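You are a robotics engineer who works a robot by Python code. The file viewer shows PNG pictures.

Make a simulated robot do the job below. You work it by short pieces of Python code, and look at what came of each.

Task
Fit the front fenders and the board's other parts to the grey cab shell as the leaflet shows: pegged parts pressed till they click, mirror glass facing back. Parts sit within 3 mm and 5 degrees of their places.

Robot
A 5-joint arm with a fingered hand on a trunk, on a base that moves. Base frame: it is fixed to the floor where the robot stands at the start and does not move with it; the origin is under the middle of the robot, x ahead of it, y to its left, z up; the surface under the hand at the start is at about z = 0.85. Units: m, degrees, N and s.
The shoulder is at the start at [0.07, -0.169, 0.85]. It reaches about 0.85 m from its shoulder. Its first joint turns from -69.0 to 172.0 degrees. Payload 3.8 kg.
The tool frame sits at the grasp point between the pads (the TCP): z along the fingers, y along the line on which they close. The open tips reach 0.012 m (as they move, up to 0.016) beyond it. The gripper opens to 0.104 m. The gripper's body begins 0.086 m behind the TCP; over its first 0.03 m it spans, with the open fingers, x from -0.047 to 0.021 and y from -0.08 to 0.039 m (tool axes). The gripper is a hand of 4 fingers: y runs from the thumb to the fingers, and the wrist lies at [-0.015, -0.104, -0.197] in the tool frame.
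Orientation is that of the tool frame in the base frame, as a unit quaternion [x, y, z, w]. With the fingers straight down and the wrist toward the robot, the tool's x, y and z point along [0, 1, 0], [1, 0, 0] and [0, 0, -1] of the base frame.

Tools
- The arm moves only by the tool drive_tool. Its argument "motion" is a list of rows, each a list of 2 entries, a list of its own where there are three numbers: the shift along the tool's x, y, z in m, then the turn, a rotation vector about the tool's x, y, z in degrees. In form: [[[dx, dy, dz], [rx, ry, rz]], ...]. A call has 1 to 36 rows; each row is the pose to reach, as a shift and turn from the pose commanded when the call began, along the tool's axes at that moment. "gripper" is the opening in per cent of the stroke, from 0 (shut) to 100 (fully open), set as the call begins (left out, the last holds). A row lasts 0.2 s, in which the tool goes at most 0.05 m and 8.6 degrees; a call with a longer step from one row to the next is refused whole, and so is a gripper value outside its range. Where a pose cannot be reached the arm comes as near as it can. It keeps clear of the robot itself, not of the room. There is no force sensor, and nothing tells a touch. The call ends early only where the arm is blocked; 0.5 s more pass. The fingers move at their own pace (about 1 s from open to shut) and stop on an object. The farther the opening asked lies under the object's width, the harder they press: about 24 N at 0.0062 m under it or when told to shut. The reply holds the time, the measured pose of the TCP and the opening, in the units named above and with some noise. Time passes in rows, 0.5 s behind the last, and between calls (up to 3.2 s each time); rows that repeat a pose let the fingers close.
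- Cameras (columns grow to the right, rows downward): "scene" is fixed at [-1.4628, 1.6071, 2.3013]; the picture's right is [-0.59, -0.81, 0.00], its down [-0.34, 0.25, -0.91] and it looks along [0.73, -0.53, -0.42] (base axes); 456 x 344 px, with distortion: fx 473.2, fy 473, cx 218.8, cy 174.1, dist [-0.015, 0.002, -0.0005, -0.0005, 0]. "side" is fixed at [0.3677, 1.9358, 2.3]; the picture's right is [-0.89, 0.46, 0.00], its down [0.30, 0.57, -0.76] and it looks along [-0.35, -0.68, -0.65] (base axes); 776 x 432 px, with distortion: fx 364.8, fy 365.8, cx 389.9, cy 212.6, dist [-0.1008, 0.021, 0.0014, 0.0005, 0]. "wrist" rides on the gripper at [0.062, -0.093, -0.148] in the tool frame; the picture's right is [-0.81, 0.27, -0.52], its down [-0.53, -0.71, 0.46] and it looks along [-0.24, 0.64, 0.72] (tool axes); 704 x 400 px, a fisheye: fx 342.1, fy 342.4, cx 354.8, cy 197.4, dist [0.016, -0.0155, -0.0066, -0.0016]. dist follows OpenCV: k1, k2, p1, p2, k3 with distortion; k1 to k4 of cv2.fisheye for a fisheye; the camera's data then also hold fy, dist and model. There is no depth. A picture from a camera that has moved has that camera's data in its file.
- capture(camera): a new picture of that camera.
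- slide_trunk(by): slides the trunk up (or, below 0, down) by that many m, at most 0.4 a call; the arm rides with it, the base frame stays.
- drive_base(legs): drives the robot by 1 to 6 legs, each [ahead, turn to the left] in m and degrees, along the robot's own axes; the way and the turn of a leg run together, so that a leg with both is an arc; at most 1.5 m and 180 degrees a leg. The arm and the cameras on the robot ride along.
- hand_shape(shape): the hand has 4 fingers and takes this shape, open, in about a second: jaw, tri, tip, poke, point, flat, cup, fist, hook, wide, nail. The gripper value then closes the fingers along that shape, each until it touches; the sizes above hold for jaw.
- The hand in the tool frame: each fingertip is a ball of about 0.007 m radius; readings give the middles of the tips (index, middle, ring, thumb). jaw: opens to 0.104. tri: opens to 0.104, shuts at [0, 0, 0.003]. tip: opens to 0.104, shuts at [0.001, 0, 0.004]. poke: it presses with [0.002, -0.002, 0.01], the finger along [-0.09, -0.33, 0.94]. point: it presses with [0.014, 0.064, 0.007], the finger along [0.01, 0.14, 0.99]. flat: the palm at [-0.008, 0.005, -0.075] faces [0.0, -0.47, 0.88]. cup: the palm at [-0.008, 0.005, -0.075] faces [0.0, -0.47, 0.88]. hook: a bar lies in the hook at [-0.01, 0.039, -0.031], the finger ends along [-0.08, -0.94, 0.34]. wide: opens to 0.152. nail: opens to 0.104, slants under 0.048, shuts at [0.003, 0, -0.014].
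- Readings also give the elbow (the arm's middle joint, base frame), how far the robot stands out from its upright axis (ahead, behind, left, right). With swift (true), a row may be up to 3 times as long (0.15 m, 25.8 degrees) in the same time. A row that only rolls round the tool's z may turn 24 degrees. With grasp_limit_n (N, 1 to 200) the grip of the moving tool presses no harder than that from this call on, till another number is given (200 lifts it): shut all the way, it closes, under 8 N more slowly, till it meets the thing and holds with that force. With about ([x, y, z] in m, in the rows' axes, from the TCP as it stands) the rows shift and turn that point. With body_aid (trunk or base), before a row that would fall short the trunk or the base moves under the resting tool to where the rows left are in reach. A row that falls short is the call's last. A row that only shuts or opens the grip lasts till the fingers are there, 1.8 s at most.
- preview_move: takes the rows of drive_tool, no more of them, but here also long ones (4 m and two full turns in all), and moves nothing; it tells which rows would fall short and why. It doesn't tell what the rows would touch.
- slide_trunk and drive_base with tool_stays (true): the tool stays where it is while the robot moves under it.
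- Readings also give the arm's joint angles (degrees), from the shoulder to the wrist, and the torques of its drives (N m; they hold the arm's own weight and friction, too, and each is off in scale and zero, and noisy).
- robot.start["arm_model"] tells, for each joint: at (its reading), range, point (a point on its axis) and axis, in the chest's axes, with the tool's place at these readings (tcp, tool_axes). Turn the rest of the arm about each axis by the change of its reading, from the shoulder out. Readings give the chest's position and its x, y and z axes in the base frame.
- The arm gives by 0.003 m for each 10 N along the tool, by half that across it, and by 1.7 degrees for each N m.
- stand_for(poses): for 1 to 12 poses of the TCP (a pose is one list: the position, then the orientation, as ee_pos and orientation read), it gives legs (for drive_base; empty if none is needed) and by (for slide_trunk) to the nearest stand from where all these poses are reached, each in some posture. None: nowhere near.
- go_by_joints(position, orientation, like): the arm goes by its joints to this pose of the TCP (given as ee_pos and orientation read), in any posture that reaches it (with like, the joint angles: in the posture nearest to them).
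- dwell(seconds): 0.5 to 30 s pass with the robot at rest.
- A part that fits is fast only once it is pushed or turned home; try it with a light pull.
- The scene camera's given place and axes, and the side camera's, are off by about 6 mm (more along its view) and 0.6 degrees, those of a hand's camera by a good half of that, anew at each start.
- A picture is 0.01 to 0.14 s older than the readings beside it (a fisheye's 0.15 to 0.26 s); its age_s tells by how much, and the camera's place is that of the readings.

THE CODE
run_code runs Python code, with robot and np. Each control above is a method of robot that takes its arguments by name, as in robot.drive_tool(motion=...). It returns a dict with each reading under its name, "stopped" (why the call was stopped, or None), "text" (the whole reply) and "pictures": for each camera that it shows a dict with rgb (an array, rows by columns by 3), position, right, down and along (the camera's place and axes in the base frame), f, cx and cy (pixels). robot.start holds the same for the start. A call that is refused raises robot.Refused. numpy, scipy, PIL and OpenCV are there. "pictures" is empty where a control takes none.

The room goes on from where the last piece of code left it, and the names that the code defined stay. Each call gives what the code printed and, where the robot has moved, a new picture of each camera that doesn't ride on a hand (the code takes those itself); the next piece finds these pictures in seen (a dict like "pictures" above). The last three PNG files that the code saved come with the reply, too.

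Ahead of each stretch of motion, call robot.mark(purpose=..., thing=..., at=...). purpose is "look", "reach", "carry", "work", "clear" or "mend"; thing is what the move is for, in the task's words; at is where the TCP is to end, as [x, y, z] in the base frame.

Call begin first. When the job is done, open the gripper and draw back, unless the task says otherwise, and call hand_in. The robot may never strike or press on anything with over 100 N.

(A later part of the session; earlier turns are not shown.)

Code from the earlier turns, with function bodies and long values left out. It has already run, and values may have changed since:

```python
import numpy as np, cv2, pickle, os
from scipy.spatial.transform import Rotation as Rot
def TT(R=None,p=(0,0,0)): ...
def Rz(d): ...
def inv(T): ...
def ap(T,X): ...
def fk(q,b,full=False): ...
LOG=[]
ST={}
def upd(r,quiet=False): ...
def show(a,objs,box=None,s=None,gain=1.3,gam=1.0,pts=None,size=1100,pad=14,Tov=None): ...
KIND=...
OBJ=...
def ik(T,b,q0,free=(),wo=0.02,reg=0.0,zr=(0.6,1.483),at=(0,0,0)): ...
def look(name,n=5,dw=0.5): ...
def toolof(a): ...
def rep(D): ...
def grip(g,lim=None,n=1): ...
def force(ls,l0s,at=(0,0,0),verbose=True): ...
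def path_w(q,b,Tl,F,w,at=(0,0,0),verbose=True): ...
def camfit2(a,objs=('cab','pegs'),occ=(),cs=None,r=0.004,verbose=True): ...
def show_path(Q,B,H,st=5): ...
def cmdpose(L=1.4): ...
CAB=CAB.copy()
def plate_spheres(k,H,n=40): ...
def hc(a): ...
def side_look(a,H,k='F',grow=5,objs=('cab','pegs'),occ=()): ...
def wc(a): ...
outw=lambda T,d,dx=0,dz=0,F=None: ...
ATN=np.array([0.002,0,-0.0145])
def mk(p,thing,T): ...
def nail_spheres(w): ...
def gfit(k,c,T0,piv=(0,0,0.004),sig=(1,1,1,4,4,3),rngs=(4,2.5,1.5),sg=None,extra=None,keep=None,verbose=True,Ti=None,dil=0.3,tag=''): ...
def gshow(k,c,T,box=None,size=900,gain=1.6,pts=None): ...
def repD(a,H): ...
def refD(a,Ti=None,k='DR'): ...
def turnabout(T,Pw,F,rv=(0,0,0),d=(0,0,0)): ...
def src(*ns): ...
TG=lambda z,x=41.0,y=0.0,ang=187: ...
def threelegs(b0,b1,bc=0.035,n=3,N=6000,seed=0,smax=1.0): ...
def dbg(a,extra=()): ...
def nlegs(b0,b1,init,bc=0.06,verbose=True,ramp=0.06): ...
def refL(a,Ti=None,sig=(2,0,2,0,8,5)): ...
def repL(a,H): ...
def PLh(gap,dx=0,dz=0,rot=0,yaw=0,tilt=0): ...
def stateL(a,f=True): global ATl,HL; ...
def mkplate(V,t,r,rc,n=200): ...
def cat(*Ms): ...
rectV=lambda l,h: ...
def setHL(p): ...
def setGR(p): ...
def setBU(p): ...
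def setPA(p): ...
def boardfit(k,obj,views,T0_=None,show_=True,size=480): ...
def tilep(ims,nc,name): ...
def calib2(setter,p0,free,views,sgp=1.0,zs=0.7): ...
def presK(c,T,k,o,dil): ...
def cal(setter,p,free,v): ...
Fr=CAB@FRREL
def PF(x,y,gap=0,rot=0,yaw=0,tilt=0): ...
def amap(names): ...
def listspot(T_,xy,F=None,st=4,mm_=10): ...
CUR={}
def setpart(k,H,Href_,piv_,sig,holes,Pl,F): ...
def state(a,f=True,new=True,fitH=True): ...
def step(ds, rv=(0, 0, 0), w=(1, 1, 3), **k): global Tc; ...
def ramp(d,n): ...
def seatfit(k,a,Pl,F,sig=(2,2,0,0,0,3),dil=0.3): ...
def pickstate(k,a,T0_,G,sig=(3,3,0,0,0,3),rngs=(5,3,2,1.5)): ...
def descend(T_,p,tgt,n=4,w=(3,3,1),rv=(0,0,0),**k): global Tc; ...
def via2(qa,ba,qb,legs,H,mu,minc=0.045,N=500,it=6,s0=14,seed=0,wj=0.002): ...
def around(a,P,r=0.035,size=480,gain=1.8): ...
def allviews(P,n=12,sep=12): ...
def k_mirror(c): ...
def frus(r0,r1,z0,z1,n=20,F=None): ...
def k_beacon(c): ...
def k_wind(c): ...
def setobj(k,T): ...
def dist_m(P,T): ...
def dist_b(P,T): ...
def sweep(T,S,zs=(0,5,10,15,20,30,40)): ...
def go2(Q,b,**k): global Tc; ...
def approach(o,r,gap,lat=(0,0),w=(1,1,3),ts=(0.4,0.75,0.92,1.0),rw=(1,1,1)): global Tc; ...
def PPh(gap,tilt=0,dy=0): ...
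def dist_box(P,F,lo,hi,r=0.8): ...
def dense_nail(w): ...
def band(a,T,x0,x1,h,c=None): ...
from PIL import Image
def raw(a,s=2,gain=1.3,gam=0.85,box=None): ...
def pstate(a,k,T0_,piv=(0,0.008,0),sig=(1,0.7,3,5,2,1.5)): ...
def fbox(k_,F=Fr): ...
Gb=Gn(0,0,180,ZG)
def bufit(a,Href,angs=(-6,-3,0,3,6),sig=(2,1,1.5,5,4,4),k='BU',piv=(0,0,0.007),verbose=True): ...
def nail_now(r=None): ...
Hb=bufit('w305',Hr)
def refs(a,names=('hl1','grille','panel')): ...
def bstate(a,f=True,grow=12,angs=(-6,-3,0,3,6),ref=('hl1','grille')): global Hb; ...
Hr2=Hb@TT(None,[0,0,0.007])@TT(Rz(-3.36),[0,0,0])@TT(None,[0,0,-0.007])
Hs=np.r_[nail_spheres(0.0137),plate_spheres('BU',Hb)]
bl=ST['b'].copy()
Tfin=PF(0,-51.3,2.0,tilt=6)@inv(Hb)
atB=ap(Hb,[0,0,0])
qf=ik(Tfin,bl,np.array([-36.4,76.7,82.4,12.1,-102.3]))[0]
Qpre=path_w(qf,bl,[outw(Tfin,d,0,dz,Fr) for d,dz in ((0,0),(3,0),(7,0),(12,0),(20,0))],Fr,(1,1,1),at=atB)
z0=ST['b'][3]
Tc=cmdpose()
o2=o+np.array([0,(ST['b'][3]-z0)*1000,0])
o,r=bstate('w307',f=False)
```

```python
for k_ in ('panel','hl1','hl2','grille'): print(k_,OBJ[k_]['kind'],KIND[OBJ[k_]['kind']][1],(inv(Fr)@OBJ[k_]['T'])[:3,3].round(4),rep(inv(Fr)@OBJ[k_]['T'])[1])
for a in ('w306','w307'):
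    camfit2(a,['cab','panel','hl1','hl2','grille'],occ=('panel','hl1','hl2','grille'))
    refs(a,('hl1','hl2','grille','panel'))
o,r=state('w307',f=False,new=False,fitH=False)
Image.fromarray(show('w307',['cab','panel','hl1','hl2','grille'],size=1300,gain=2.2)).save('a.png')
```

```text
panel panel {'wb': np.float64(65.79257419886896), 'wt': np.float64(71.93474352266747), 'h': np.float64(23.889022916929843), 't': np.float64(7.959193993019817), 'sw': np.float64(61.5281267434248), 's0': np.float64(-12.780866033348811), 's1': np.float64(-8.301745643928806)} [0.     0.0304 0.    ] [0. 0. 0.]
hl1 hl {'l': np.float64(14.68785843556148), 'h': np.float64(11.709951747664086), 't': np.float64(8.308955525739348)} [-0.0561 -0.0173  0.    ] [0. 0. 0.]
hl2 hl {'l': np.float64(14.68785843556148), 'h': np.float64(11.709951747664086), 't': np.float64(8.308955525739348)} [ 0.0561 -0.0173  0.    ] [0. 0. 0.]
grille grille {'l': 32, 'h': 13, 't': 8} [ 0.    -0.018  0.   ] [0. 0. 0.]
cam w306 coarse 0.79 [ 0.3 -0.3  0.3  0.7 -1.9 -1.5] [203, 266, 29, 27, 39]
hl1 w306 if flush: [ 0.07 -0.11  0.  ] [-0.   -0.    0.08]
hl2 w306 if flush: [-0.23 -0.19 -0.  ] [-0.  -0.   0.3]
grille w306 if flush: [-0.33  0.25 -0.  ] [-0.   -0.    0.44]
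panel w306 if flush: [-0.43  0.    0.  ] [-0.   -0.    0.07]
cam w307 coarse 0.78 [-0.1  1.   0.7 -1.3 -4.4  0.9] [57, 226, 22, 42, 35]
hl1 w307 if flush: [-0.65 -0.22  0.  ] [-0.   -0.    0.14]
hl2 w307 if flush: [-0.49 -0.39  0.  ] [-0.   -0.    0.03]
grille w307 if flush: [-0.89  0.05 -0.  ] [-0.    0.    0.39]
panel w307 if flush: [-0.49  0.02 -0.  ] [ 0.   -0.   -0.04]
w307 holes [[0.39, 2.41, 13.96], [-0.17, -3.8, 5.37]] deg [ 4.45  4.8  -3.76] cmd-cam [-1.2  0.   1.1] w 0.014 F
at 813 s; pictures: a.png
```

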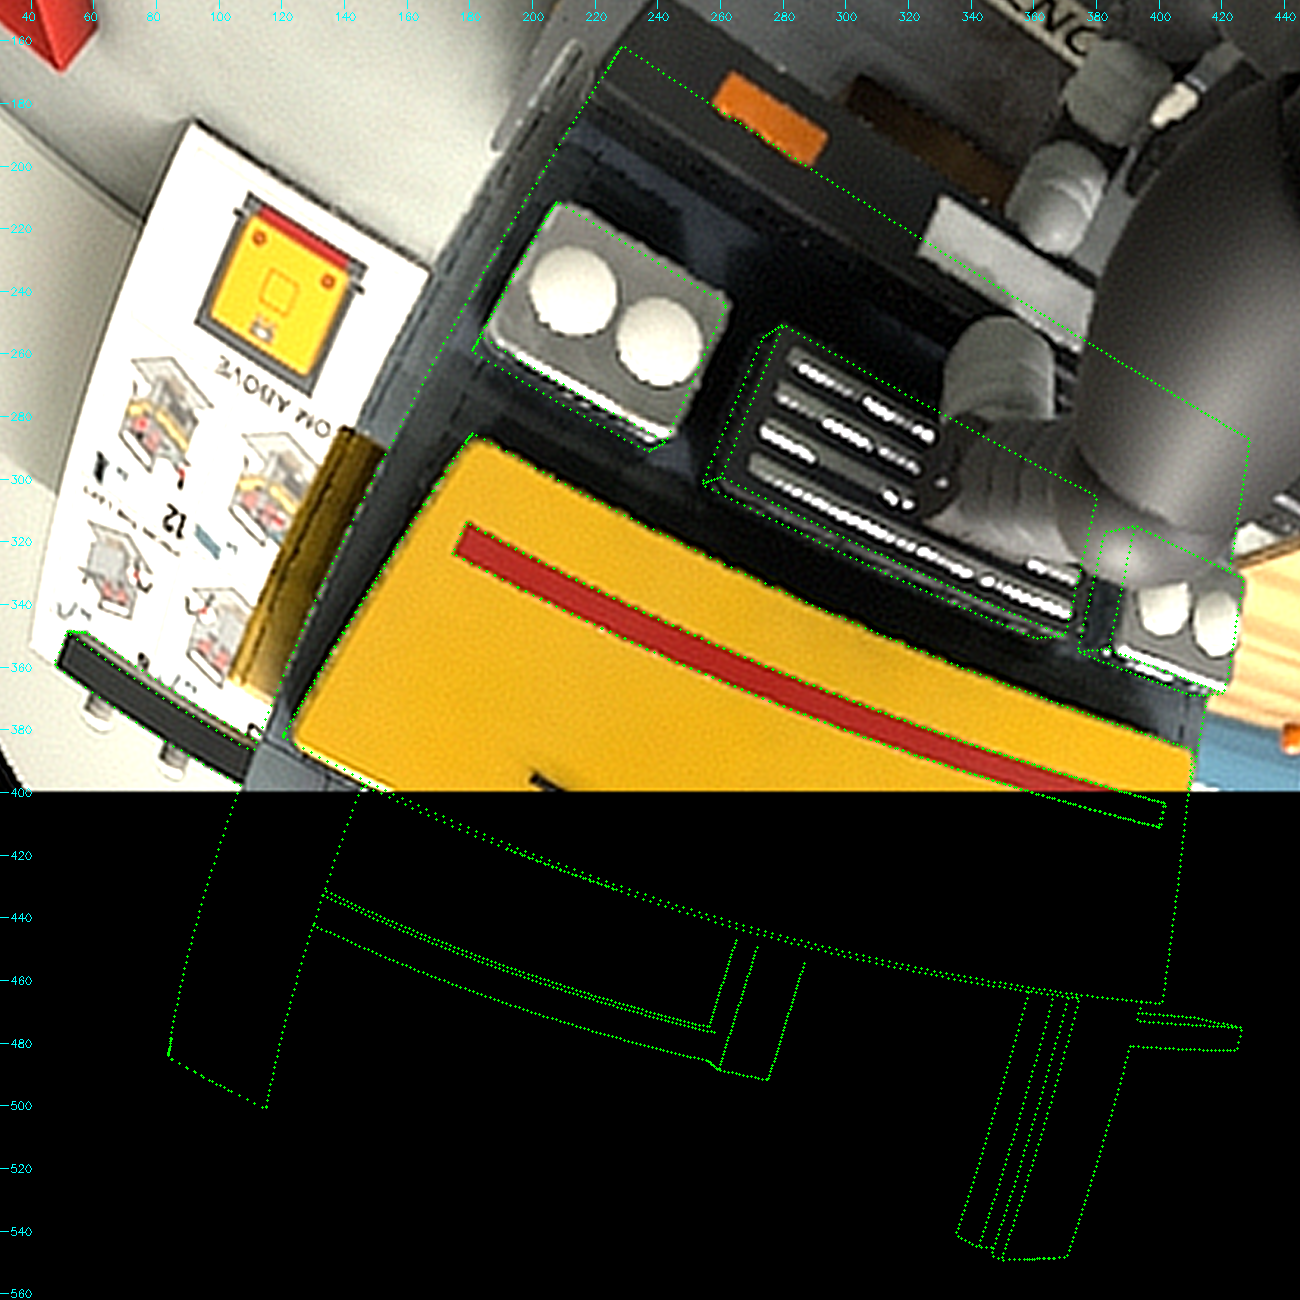

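```python
CUR['objs']=('cab','panel','hl1','hl2','grille'); CUR['occ']=('panel','hl1','hl2','grille')
def predict(o,r,gap,lat=(0,0),w=(3,1,3),rt=(6,0,0)):
    d_=np.array([*lat,gap])-o.mean(0); Pp=ap(Tc,CUR['at']); Tt=turnabout(Tc,Pp,CUR['F'],rv=-(r-np.array(rt)),d=d_)
    b=ST['bb']; q0=ik(Tc,b,ST['q'],at=CUR['at'])[0]; Q=path_w(q0,b,[Tt],CUR['F'],w,at=CUR['at'],verbose=False)
    D=fk(Q[-1],b)@inv(fk(Q[0],b)); P=D@toolof(CUR['a'])@CUR['H']; F=CUR['F']
    oo=(ap(P,CUR['holes'])-ap(CUR['Pl'],CUR['holes']))@F[:3,:3]*1000; rr=np.degrees(Rot.from_matrix(F[:3,:3].T@P[:3,:3]@CUR['Pl'][:3,:3].T@F[:3,:3]).as_rotvec())
    print('gap',gap,oo.round(1).tolist(),rr.round(1),Q[-1].round(1))
for g in (8,6,4,2): predict(o,r,g,lat=(-0.5,0))
```

```text
gap 8 [[-0.2, 0.1, 13.4], [-0.8, 0.0, 2.5]] [ 6.   6.2 -0.4] [ -37.3   77.    79.2   18.9 -109.1]
gap 6 [[-0.3, 0.1, 10.6], [-0.7, 0.1, 1.4]] [ 6.   5.3 -0.3] [ -37.    76.8   80.    17.4 -108.7]
gap 4 [[-0.3, 0.1, 7.7], [-0.6, 0.1, 0.3]] [ 5.9  4.2 -0.2] [ -36.8   76.7   80.7   15.7 -108.2]
gap 2 [[-0.4, 0.0, 4.7], [-0.5, 0.2, -0.7]] [ 5.9  3.1 -0.1] [ -36.5   76.5   81.6   13.9 -107.8]
at 813 s; pictures: none, as the robot has not moved
```

```python
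Tcur=toolof('w307'); Dk=fk(ik(Tc,ST['bb'],ST['q'],at=CUR['at'])[0],ST['bb'])@inv(Tcur)
for gap,yaw in ((5,0),(5,-1),(5,-2),(2,0),(2,-1)):
    Tt=Dk@PF(0,-51.3,gap,tilt=6,yaw=yaw)@inv(Hb)
    q_,b_,e1,e2=ik(Tt,ST['bb'],ST['q'],free=[3]); print(gap,yaw,q_.round(1),(b_[3]-ST['bb'][3]).round(4),round(e1,2),round(e2,2))
```

```text
5 0 [ -35.9   74.5   82.9   10.1 -107.9] 0.0086 0.0 0.0
5 -1 [ -35.6   74.    83.4    8.8 -107.7] 0.0101 0.0 0.0
5 -2 [ -35.4   73.6   83.9    7.5 -107.5] 0.0116 0.0 0.0
2 0 [ -35.8   75.1   83.2    9.8 -107.3] 0.0051 0.0 0.0
2 -1 [ -35.6   74.7   83.7    8.5 -107.1] 0.0065 0.0 0.0
at 813 s; pictures: none, as the robot has not moved
```

```python
z0=ST['b'][3]
r_=upd(robot.slide_trunk(by=0.008))
Tc=cmdpose(); ST['bb']=ST['b'].copy()
o2=o+np.array([0.5,(ST['b'][3]-z0)*1000,0]); print(o2)
approach(o2,r-np.array([6,0,0]),7.5,w=(3,1,3),ts=(0.35,0.7,0.9,1.0))
o,r=bstate('w308',f=False,angs=(-4,0,4))
Image.fromarray(gshow('BU',hc('w308'),Hb,size=1300,gain=2.5)).save('a.png')
```

```text
t 813.2 stop None tcp [0.6517, -0.2758, 0.9322] q [ -38.5   78.4   79.3   19.7 -104.3] b [0.1881 0.2784 1.083  1.2884] w 0.014 tq [ 3.01 11.89  2.12  0.41 -0.03]
[[ 0.8905 10.8138 13.9611]
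 [ 0.326   4.6006  5.3729]]
end q [ -36.4   75.    81.6   13.  -108.8] mm 0.01 deg [-0.07  2.03 -0.11]
nudge t 814.1 None w 0.014 tq [ 4.18 12.26  3.37  0.37 -0.02] []
cam w308 coarse 0.85 [-0.3  0.5 -1.3  0.   0.1  1.3] [121, 88]
gfit w308 n 99 88 med 0.21 0.31 d [ 0.6  -0.36 -0.34 -1.85 -0.66  3.67] dil [0.62 0.21 0.21] sd [0.07 0.28 0.31 0.76 0.18 0.18]
   pinch in part [-1.75  0.97 12.19] [-3.38 -0.09  0.34] [0.0043, 0.0147, -0.0133] [0.0045, -0.017, -0.0153] 0.014
hl1 w308 if flush: [-0.96 -0.65 -0.  ] [-0.   -0.    0.57]
grille w308 if flush: [-0.88  0.02 -0.  ] [-0.   -0.    0.47]
w308 holes [[-0.33, -0.27, 11.41], [-0.42, -0.18, 7.17]] deg [ 5.14  2.43 -0.05] cmd-cam [-1.6 -0.4 -0.8] w 0.014 F
at 815 s; pictures: scene, side, a.png
```

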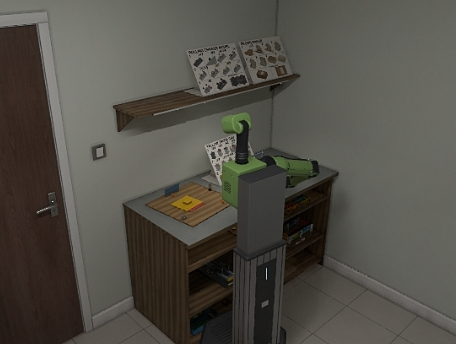

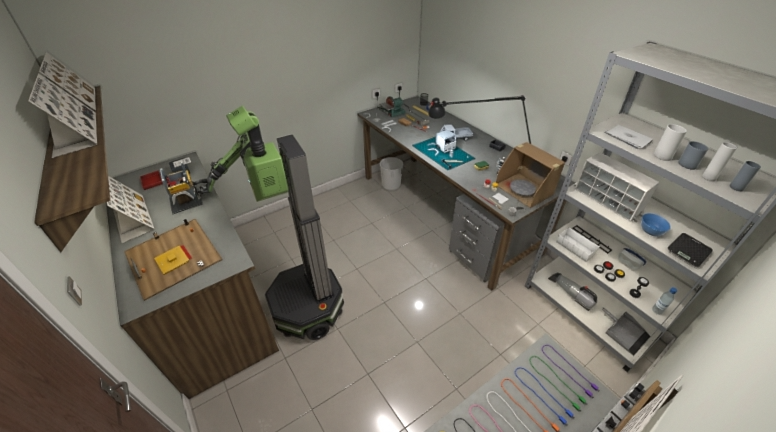

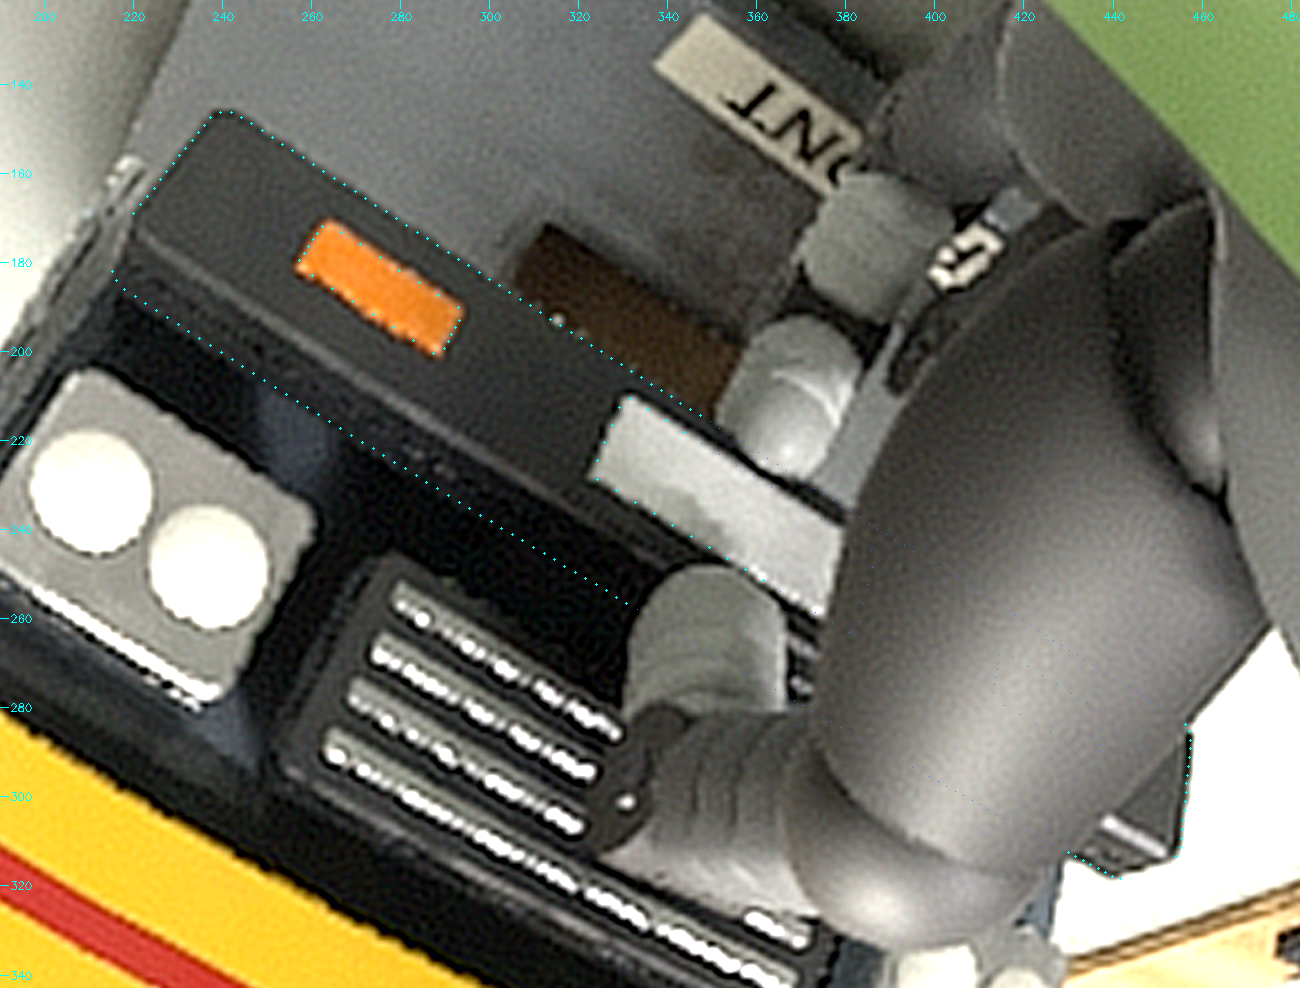

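```python
def bstate(a,f=True,grow=10,angs=(-4,0,4),ref=('hl1','hl2','grille'),new=True):
    global Hb
    if new: side_look(a,CUR['H'],k='BU',grow=grow,objs=CUR['objs'],occ=CUR['occ'])
    else: camfit2(a,list(CUR['objs']),occ=CUR['occ'])
    Hb=bufit(a,Hr2,angs=angs,sig=(2,0.3,0.5,1.5,4,4)); CUR['H']=Hb
    refs(a,ref)
    return state(a,f=f,new=False,fitH=False)
o,r=bstate('w308',f=False,new=False)
for g in (6,5,4,3,2): predict(o,r,g,lat=(-0.5,0))
```

```text
cam w308 coarse 0.79 [-0.6  0.3 -0.1 -1.9 -2.2 -0.1] [112, 207, 24, 24, 31]
gfit w308 n 99 88 med 0.21 0.31 d [ 0.6  -0.36 -0.34 -1.85 -0.66  3.67] dil [0.62 0.21 0.21] sd [0.07 0.28 0.31 0.76 0.18 0.18]
   pinch in part [-1.75  0.97 12.19] [-3.38 -0.09  0.34] [0.0043, 0.0147, -0.0133] [0.0045, -0.017, -0.0153] 0.014
hl1 w308 if flush: [ 0.08 -0.57  0.  ] [-0.   -0.    0.55]
hl2 w308 if flush: [-0.08 -0.23  0.  ] [-0.   -0.    0.52]
grille w308 if flush: [-0.42  0.11 -0.  ] [-0.   -0.    0.55]
w308 holes [[-0.2, -0.7, 10.08], [-0.29, -0.49, 5.87]] deg [5.32 2.42 0.  ] cmd-cam [-1.7  0.   0.5] w 0.014 F 
gap 6 [[-0.5, -0.0, 7.5], [-0.5, 0.0, 4.5]] [ 5.9  1.7 -0.1] [ -35.7   74.3   81.9   12.3 -109. ]
gap 5 [[-0.5, -0.1, 6.0], [-0.5, 0.1, 4.0]] [5.9 1.1 0. ] [ -35.5   74.2   82.3   11.3 -108.8]
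gap 4 [[-0.5, -0.1, 4.5], [-0.5, 0.1, 3.6]] [6.  0.5 0.1] [ -35.3   74.    82.7   10.4 -108.6]
gap 3 [[-0.5, -0.1, 2.9], [-0.5, 0.1, 3.2]] [ 6.  -0.2  0.1] [ -35.1   73.8   83.2    9.3 -108.4]
gap 2 [[-0.5, -0.1, 1.4], [-0.5, 0.2, 2.8]] [ 6.1 -0.8  0.2] [ -34.9   73.6   83.6    8.3 -108.3]
at 815 s; pictures: none, as the robot has not moved
```

```python
base_=LOG[-2:]
approach(o,r-np.array([6,0,0]),4.6,lat=(0,-0.3),w=(3,1,3),ts=(0.5,0.85,1.0))
o,r=bstate('w309')
```

```text
end q [ -35.4   74.    82.5   10.7 -108.7] mm 0.00 deg [-0.03  0.61 -0.03]
nudge t 815.2 None w 0.014 tq [ 4.11 12.92  3.02  0.28 -0.08] []
cam w309 coarse 0.79 [ 0.6  0.3 -0.1 -0.9 -1.1 -0.9] [120, 209, 23, 23, 32]
gfit w309 n 92 87 med 0.19 0.22 d [ 0.69 -0.31 -0.12 -2.41 -1.37  3.41] dil [0.46 0.11 0.14] sd [0.07 0.25 0.29 0.79 0.17 0.2 ]
   pinch in part [-1.78  0.87 12.  ] [-2.8   0.58  0.63] [0.0043, 0.0147, -0.0133] [0.0045, -0.017, -0.0153] 0.014
hl1 w309 if flush: [-0.13 -0.66 -0.  ] [-0.   -0.    0.18]
hl2 w309 if flush: [-0.14 -0.25 -0.  ] [ 0.   -0.   -0.22]
grille w309 if flush: [-0.49  0.01  0.  ] [-0.    0.    0.65]
w309 holes [[0.04, 0.17, 5.06], [0.04, 0.24, 4.62]] deg [5.19 0.25 0.03] cmd-cam [-1.5 -0.5  0.5] w 0.014 F [ 0.  -0.1 -0.3]
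at 816 s; pictures: scene, side
```

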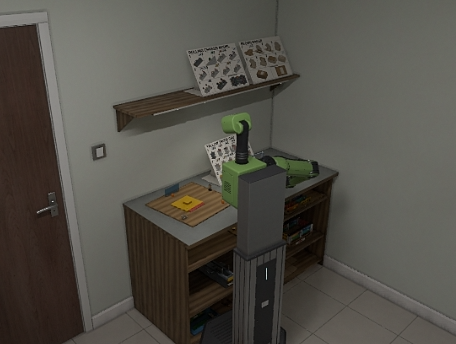

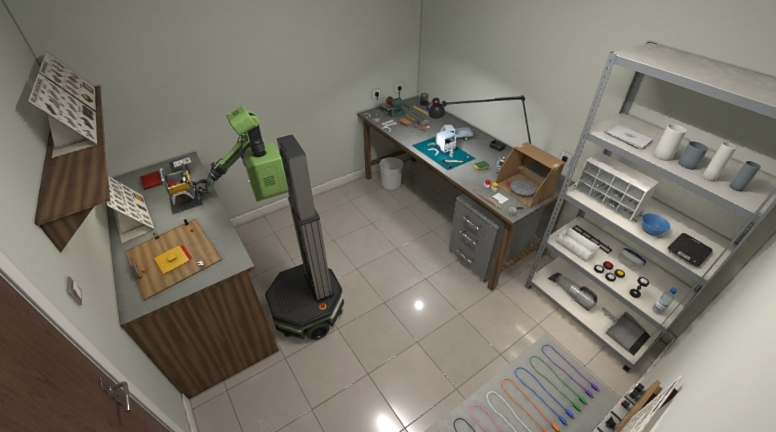

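```python
mk('work','bumper',PF(0,-51.3,1,tilt=5)@inv(Hb))
step([[0,-0.4,-1.0],[0,-0.45,-2.2],[0,-0.45,-3.4]],rv=(0.3,0,0),w=(3,1,3))
o,r=bstate('w310')
Image.fromarray(gshow('BU',hc('w310'),Hb,size=1100,gain=2.5)).save('a.png')
```

```text
end q [ -34.3   72.8   83.9    7.2 -108.6] mm 0.01 deg [ 0.22 -2.35  0.13]
nudge t 816.7 None w 0.0141 tq [ 5.74 14.09  3.26  0.47 -0.04] []
cam w310 coarse 0.80 [-1.3 -1.5  1.  -1.6 -3.4 -1. ] [104, 207, 24, 26, 32]
gfit w310 n 97 88 med 0.25 0.30 d [ 0.68 -0.11 -0.05 -3.29  0.01  3.41] dil [0.38 0.14 0.2 ] sd [0.07 0.22 0.26 0.74 0.18 0.19]
   pinch in part [-1.91  0.61 11.89] [-1.97 -0.82  0.56] [0.0043, 0.0147, -0.0133] [0.0045, -0.017, -0.0153] 0.0142
hl1 w310 if flush: [ 0.05 -0.4   0.  ] [ 0.   -0.   -0.56]
hl2 w310 if flush: [-0.14 -0.23 -0.  ] [-0.   -0.    0.35]
grille w310 if flush: [-0.35  0.15 -0.  ] [-0.   -0.    0.53]
w310 holes [[-0.15, -1.12, 1.61], [-0.17, -0.63, 3.36]] deg [ 5.45 -0.99  0.33] cmd-cam [-1.5  0.1 -0.5] w 0.0142 F [ 1.1  0.3 -5.4]
at 817 s; pictures: scene, side, a.png
```

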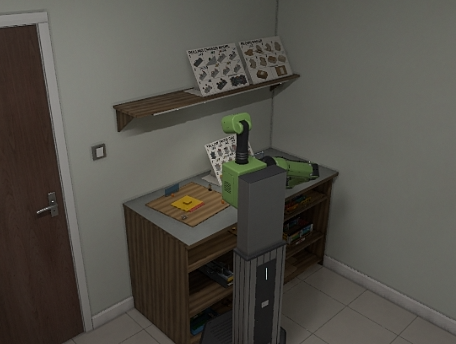

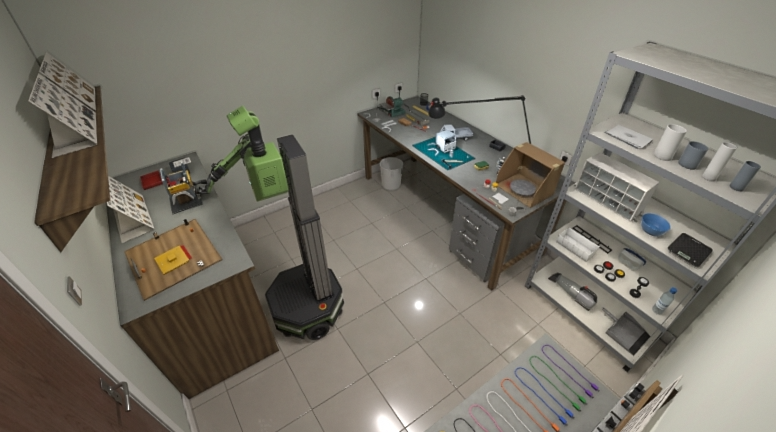

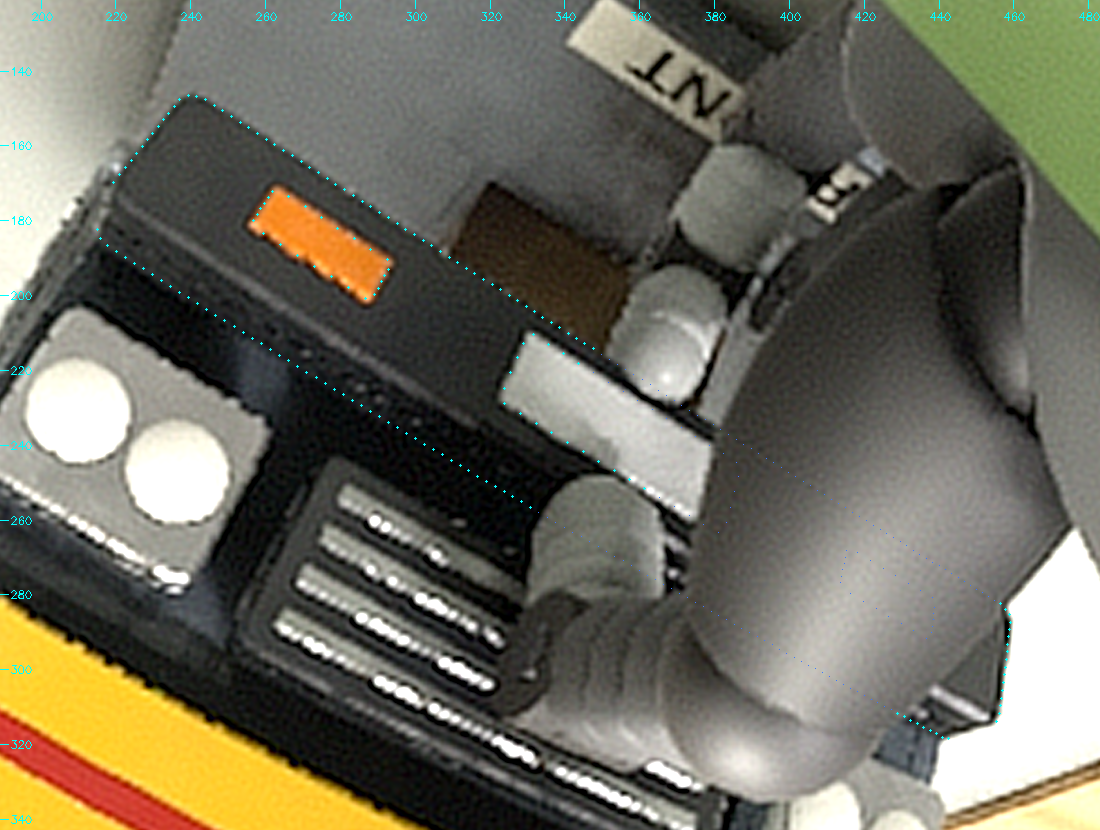

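```python
step([[0,0.15,-0.9],[0,0.25,-1.8]],rv=(0.0,0,0),w=(3,1,3))
o,r=bstate('w311')
Image.fromarray(gshow('BU',hc('w311'),Hb,size=1100,gain=2.5)).save('a.png')
```

```text
end q [ -33.8   72.4   84.6    5.4 -108.4] mm 0.01 deg [ 0.14 -1.18  0.07]
nudge t 817.8 None w 0.0144 tq [ 6.35 14.28  3.81  0.41 -0.05] []
cam w311 coarse 0.79 [ 0.7  1.   0.4 -3.3 -3.4 -0.8] [101, 205, 26, 29, 30]
gfit w311 n 98 88 med 0.28 0.21 d [ 0.74 -0.12  0.15 -2.5   0.49  3.5 ] dil [0.42 0.25 0.15] sd [0.07 0.22 0.26 0.74 0.18 0.19]
   pinch in part [-2.01  0.7  11.66] [-2.78 -1.27  0.46] [0.0043, 0.0147, -0.0133] [0.0045, -0.017, -0.0153] 0.0144
hl1 w311 if flush: [ 0.18 -0.18 -0.  ] [-0.   -0.    0.67]
hl2 w311 if flush: [-0.14 -0.18 -0.  ] [-0.   -0.    0.08]
grille w311 if flush: [-0.32  0.19 -0.  ] [-0.   -0.    0.48]
w311 holes [[-0.05, -1.22, 0.86], [-0.09, -0.49, 3.7]] deg [ 6.55 -1.6   0.51] cmd-cam [-1.6  0.4 -1.8] w 0.0144 F [  1.9  -5.2 -13.1]
at 818 s; pictures: scene, side, a.png
```

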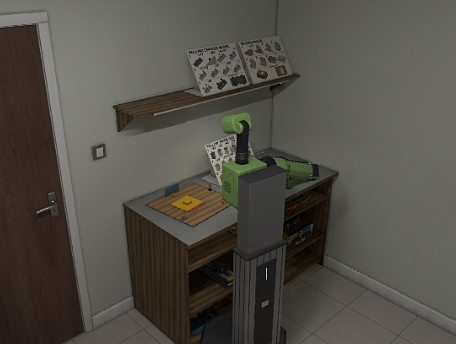

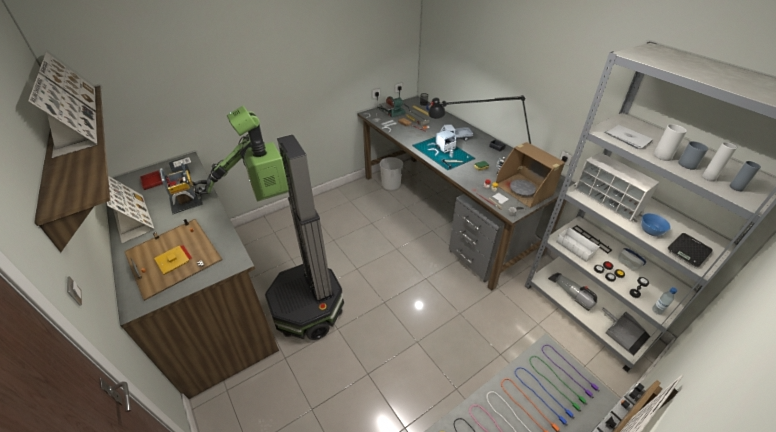

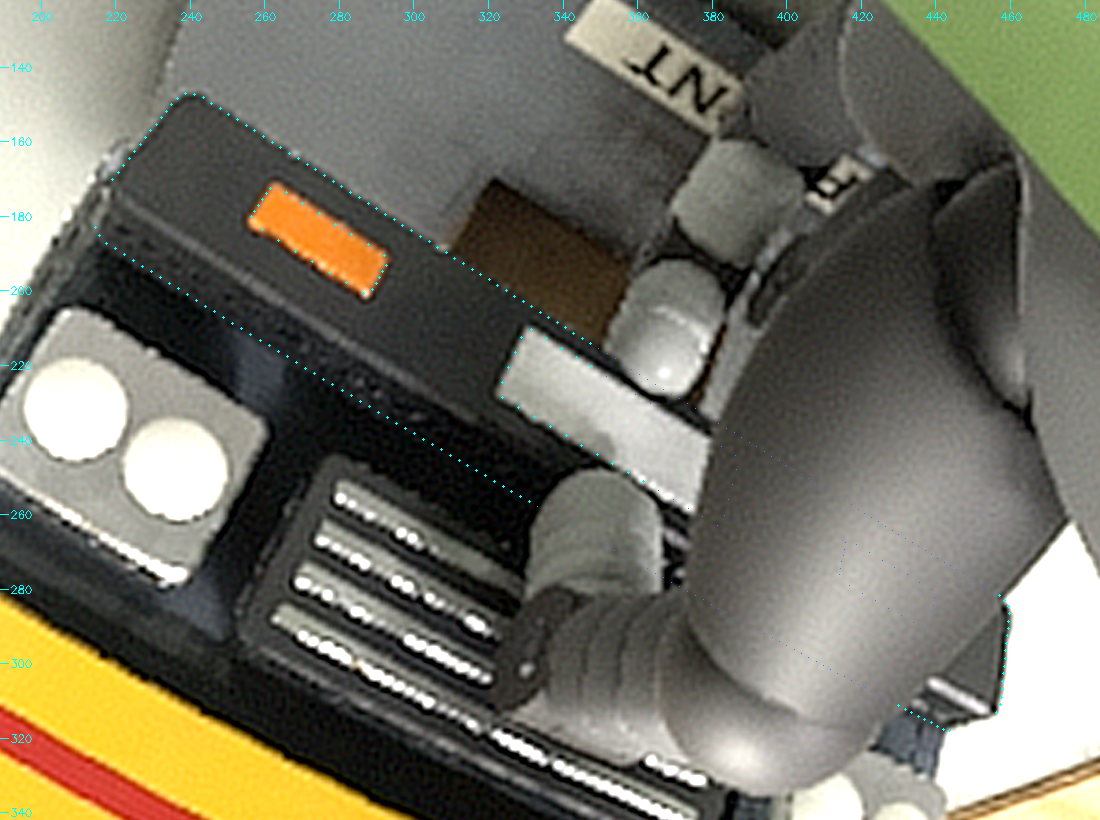

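```python
step([[0,-0.3,0.9],[0,-0.8,1.0],[0,-1.2,0.8]],rv=(0.0,0,-0.9),w=(3,1,3))
o,r=bstate('w312')
Image.fromarray(gshow('BU',hc('w312'),Hb,size=1100,gain=2.5)).save('a.png')
```

```text
end q [ -33.8   72.2   84.6    5.5 -107.6] mm 0.00 deg [ 0.06 -0.52  0.03]
nudge t 819.0 None w 0.0145 tq [ 4.71 14.34  4.1   0.59  0.03] []
cam w312 coarse 0.81 [ 0.5  0.   0.1 -2.4 -3.5 -0.6] [92, 202, 24, 29, 31]
gfit w312 n 94 88 med 0.28 0.18 d [ 0.65 -0.05  0.11 -3.49  1.2  -0.05] dil [0.27 0.15 0.24] sd [0.07 0.2  0.24 0.72 0.17 0.18]
   pinch in part [-1.97  0.51 11.69] [-1.77 -1.88 -0.02] [0.0043, 0.0147, -0.0133] [0.0045, -0.017, -0.0153] 0.0145
hl1 w312 if flush: [ 0.04 -0.39 -0.  ] [-0.   -0.    0.98]
hl2 w312 if flush: [-0.13 -0.21 -0.  ] [ 0.   -0.   -0.13]
grille w312 if flush: [-0.52  0.16  0.  ] [-0.  -0.   0.5]
w312 holes [[-0.11, -1.76, 0.84], [-0.15, -1.23, 3.78]] deg [ 5.26 -1.67  0.38] cmd-cam [-1.7 -0.1 -1.1] w 0.0145 F [ 0.6 -2.4 -7.6]
at 820 s; pictures: scene, side, a.png
```

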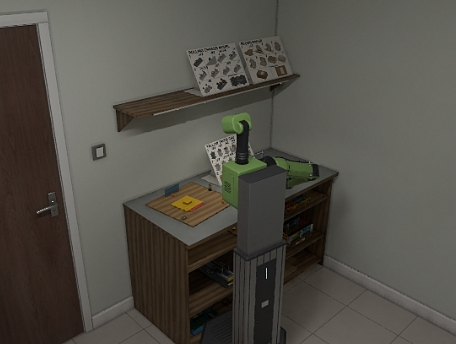

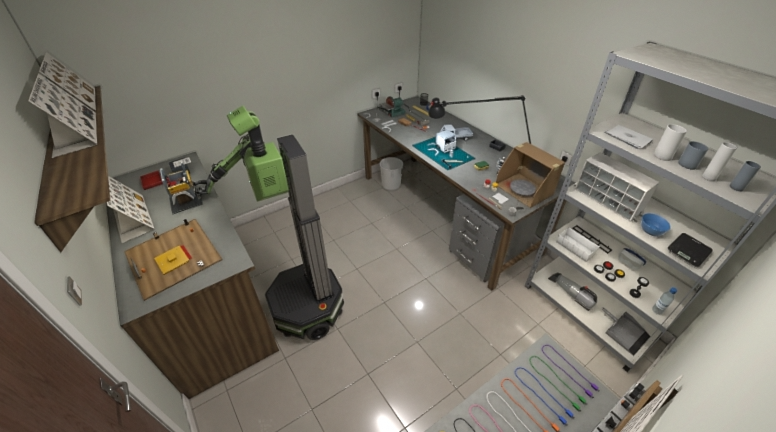

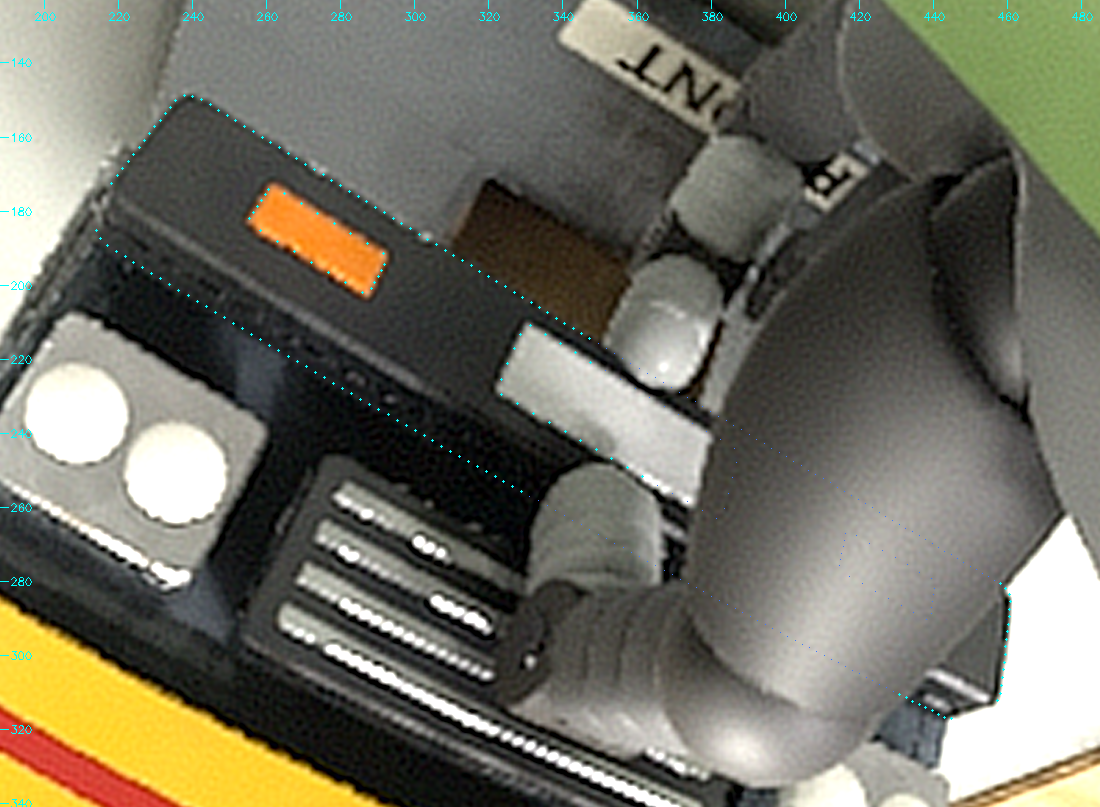

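```python
step([[0,0.2,-0.3],[0,0.4,-0.8],[0,0.5,-1.3]],rv=(3.6,0.5,0.4),w=(3,1,3))
o,r=bstate('w313')
Image.fromarray(gshow('BU',hc('w313'),Hb,size=1100,gain=2.5)).save('a.png')
```

```text
end q [ -31.1   69.    81.2   11.  -112.1] mm 0.01 deg [-0.13  1.83 -0.09]
nudge t 820.4 None w 0.0147 tq [ 4.38 13.07  4.21  0.73 -0.14] []
cam w313 coarse 0.80 [ 1.  -0.3  0.7 -1.8 -1.8 -1.6] [102, 199, 32, 27, 49]
gfit w313 n 95 86 med 0.26 0.23 d [ 0.54  0.03  0.16 -4.66  0.01  0.26] dil [0.25 0.19 0.11] sd [0.06 0.2  0.24 0.71 0.17 0.18]
   pinch in part [-1.76  0.35 11.68] [-0.6  -0.67 -0.28] [0.0042, 0.0141, -0.0135] [0.0045, -0.017, -0.0153] 0.0147
hl1 w313 if flush: [ 0.03 -0.37 -0.  ] [-0.  -0.   2.1]
hl2 w313 if flush: [-0.17 -0.2  -0.  ] [-0.   -0.    0.12]
grille w313 if flush: [-0.34  0.17 -0.  ] [-0.   -0.    0.55]
w313 holes [[-0.31, -1.94, 0.77], [-0.32, -1.01, 1.58]] deg [ 7.41 -0.43  0.56] cmd-cam [-1.5  0.3 -1.2] w 0.0147 F [-1.2 -0.6 -3.2]
at 821 s; pictures: scene, side, a.png
```

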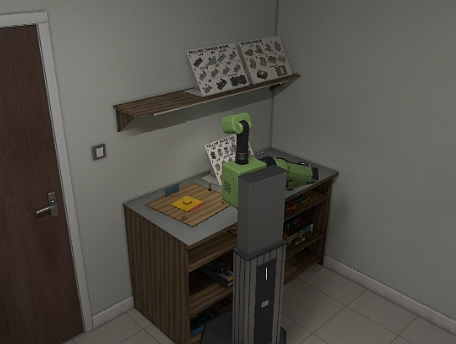

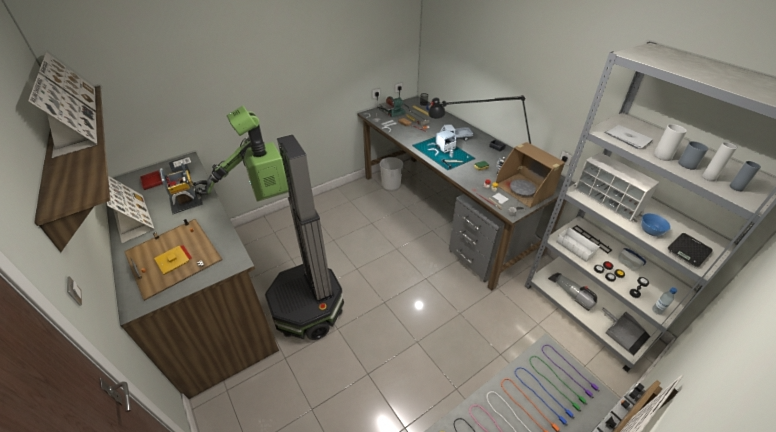

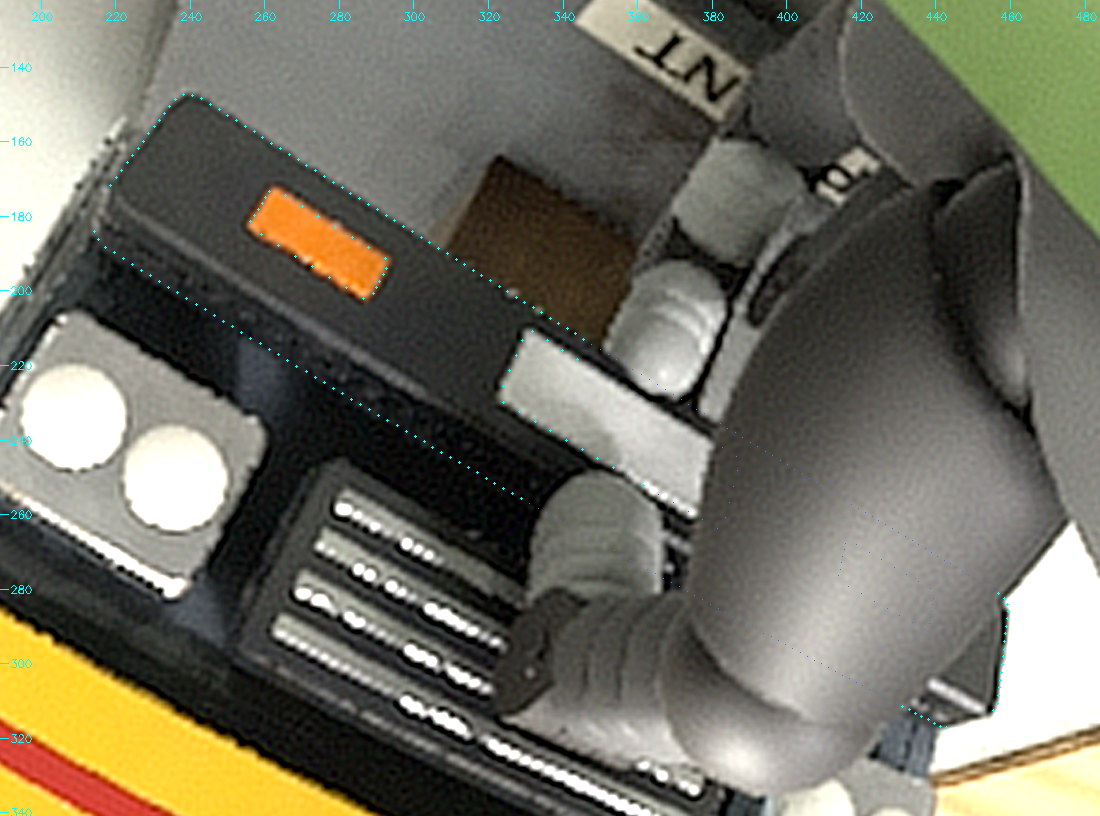

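```python
Tp0=toolof('w313')@Hb
step([[0,0,1.2],[0,0,1.4],[0,0,1.6],[0,0.3,4.5],[0,0.6,8.2]],w=(2,1,2),gripper=19.5)
grip(3,10)
look('w314'); camfit2('w314',list(CUR['objs']),occ=CUR['occ'])
def wstate(a,k,T0_,sig=(1,0.7,1.5,4,2,1.5),piv=(0,0,0)):
    Tn=toolof(a); F=CUR['F']; ft=np.array(ST['r']['fingertips'])[[0,-1]]
    print('tips',(ap(inv(CUR['Pl']),ap(Tn,ft))*1000).round(1).tolist(),'cmd-cam',((Tc[:3,3]-Tn[:3,3])@F[:3,:3]*1000).round(1),'F',(F[:3,:3].T@CAB[:3,:3]@force(LOG[-2:],base_,ATN,verbose=False)).round(1),'w',ST['r']['gripper_width'])
    T_=gfit(k,wc(a),T0_,piv=piv,sig=sig,rngs=(4,3,2,1.5),tag=a)
    print(((ap(T_,CUR['holes'])-ap(CUR['Pl'],CUR['holes']))@F[:3,:3]*1000).round(2).tolist(), rep(inv(CUR['Pl'])@T_)[1])
    seatfit(k,a,CUR['Pl'],F,sig=(2,4,0,0,0,3))
    return T_
Tp_=wstate('w314','BU',Tp0)
Image.fromarray(gshow('BU',wc('w314'),Tp_,size=1100,gain=2.5)).save('a.png')
```

```text
end q [ -32.7   70.5   78.6   17.3 -112.4] mm 0.01 deg [-0.29  3.94 -0.39]
nudge t 822.2 None w 0.0199 tq [ 3.17 13.74  2.9   0.57 -0.02] []
grip t 823.7 w 0.016 tips [0.0034, 0.0155, -0.0128] [0.0034, -0.0176, -0.0147] None
cam w314 coarse 0.75 [ 1.2  0.   0.2 -1.6 -3.4 -0.8] [101, 216, 27, 26, 43]
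tips [[0.3, -16.3, 15.0], [0.7, 16.3, 20.7]] cmd-cam [-2.  -0.6  1.3] F [-0.3  2.9  2.6] w 0.0159
 gfit w314 n 64 45 med 0.38 0.42 d [ 1.2   4.22  5.86  5.89 -0.21  0.31] dil [-0.73  0.42 -0.51] sd [0.15 0.52 0.67 1.37 0.31 0.24]
[[0.81, 1.26, 6.91], [0.79, 2.67, 8.18]] [13.3  -0.63  0.89]
w314 if flush: [-0.65 -0.69  0.  ] [-0.   -0.    0.18]
at 824 s; pictures: scene, side, a.png
```

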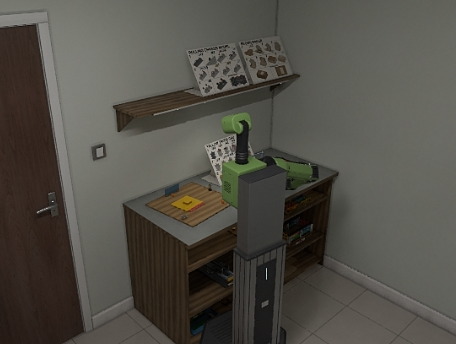

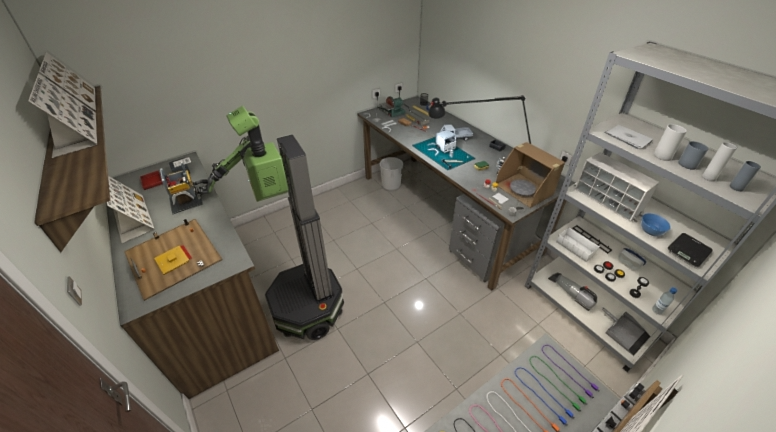

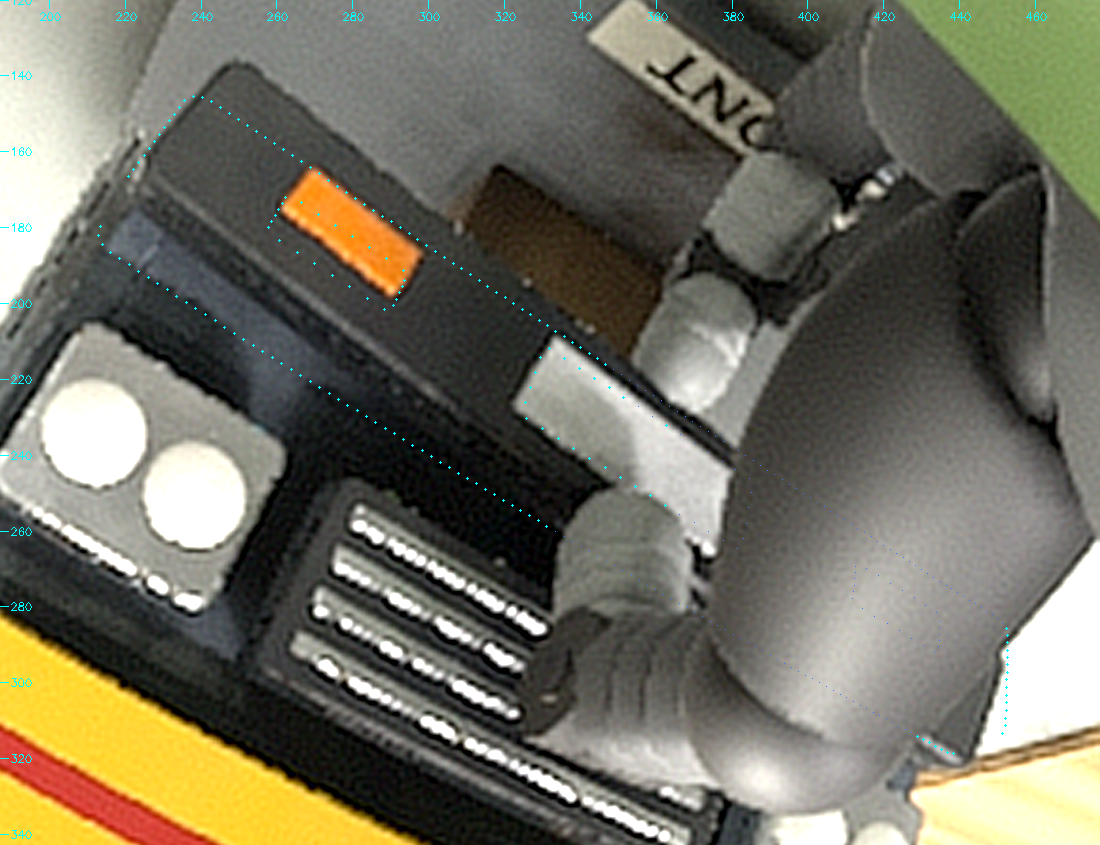

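```python
import io,contextlib
def multifit(k,c,T0s,sig,piv,tag=''):
    out=[]
    for T0_ in T0s:
        f=io.StringIO()
        with contextlib.redirect_stdout(f):
            try: H_=gfit(k,c,T0_,piv=piv,sig=sig,rngs=(5,3,2,1.5),tag=tag)
            except Exception as e: continue
        s=f.getvalue(); t=s.split(' n ')[1].split(); out.append((int(t[0])+int(t[1]),H_,s.strip()))
    out.sort(key=lambda x:-x[0]); return out
def aboutp(T,piv,rv,d=(0,0,0)): return T@TT(None,np.array(piv)+np.array(d)/1000)@TT(Rot.from_rotvec(np.radians(rv)).as_matrix(),[0,0,0])@TT(None,-np.array(piv))
T0s=[aboutp(Hb,(0,0,0.007),(tx,ty,tz),(0,0,dz)) for tx in (0,8) for ty in (0,4,-4) for tz in (0,4,7) for dz in (0,-3)]
out=multifit('BU',hc('w314'),T0s,(2,2,2,6,5,5),(0,0,0.007))
for n_,H_,s in out[:5]:
    P=toolof('w314')@H_; print(n_,s[:110]); print('    pinch',(ap(inv(H_),ATN)*1000).round(1),rep(inv(H_)@inv(Gb))[1],'holes',((ap(P,CUR['holes'])-ap(CUR['Pl'],CUR['holes']))@Fr[:3,:3]*1000).round(1).tolist(),rep(inv(CUR['Pl'])@P)[1])
Image.fromarray(gshow('BU',hc('w314'),out[0][1],size=1300,gain=2.5)).save('a.png')
```

```text
114 gfit  n 68 46 med 0.32 0.58 d [0.25 1.32 2.64 8.35 0.38 0.31] dil [-0.24  0.47 -0.35] sd [0.11 0.44 0.6  1.48 
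    pinch [-1.5 -0.2 12.2] [-8.95  2.93 -0.81] holes [[0.7, 2.4, 6.6], [0.7, 2.4, 7.2]] [15.61 -0.37  0.04]
110 gfit  n 67 43 med 0.37 0.46 d [ 0.29  1.71  0.77  1.11 -0.22 -2.4 ] dil [-0.74  0.49 -0.54] sd [0.16 0.63 0.62
    pinch [-1.6 -0.6 10.9] [-9.82  3.33 -1.83] holes [[0.8, 1.8, 7.5], [0.8, 3.3, 9.1]] [16.5  -0.82  1.02]
109 gfit  n 67 42 med 0.30 0.39 d [0.19 1.59 2.51 2.67 0.41 0.53] dil [-0.04  0.11 -0.29] sd [0.1  0.49 0.49 1.17 
    pinch [-1.4  0.1 12.1] [-11.26   2.93  -0.85] holes [[0.6, 2.6, 6.7], [0.6, 2.5, 7.3]] [17.92 -0.38  0.03]
108 gfit  n 62 46 med 0.31 0.48 d [ 0.15  1.46  3.62  6.3  -3.88  1.41] dil [-0.78  0.52 -0.56] sd [0.09 0.5  0.68
    pinch [-1.6 -0.6 11.3] [-6.91  3.2  -1.63] holes [[0.8, 1.4, 7.1], [0.8, 2.8, 8.5]] [13.59 -0.67  0.89]
107 gfit  n 68 39 med 0.44 0.48 d [-0.08  3.2   3.46 12.09 -1.5  -0.32] dil [-0.29  0.62 -0.59] sd [0.09 0.46 0.6 
    pinch [-1.6 -2.5  8.8] [-12.69   0.8    0.11] holes [[0.5, 4.6, 12.7], [0.5, 3.7, 9.4]] [19.34  1.8  -0.85]
at 824 s; pictures: a.png
```

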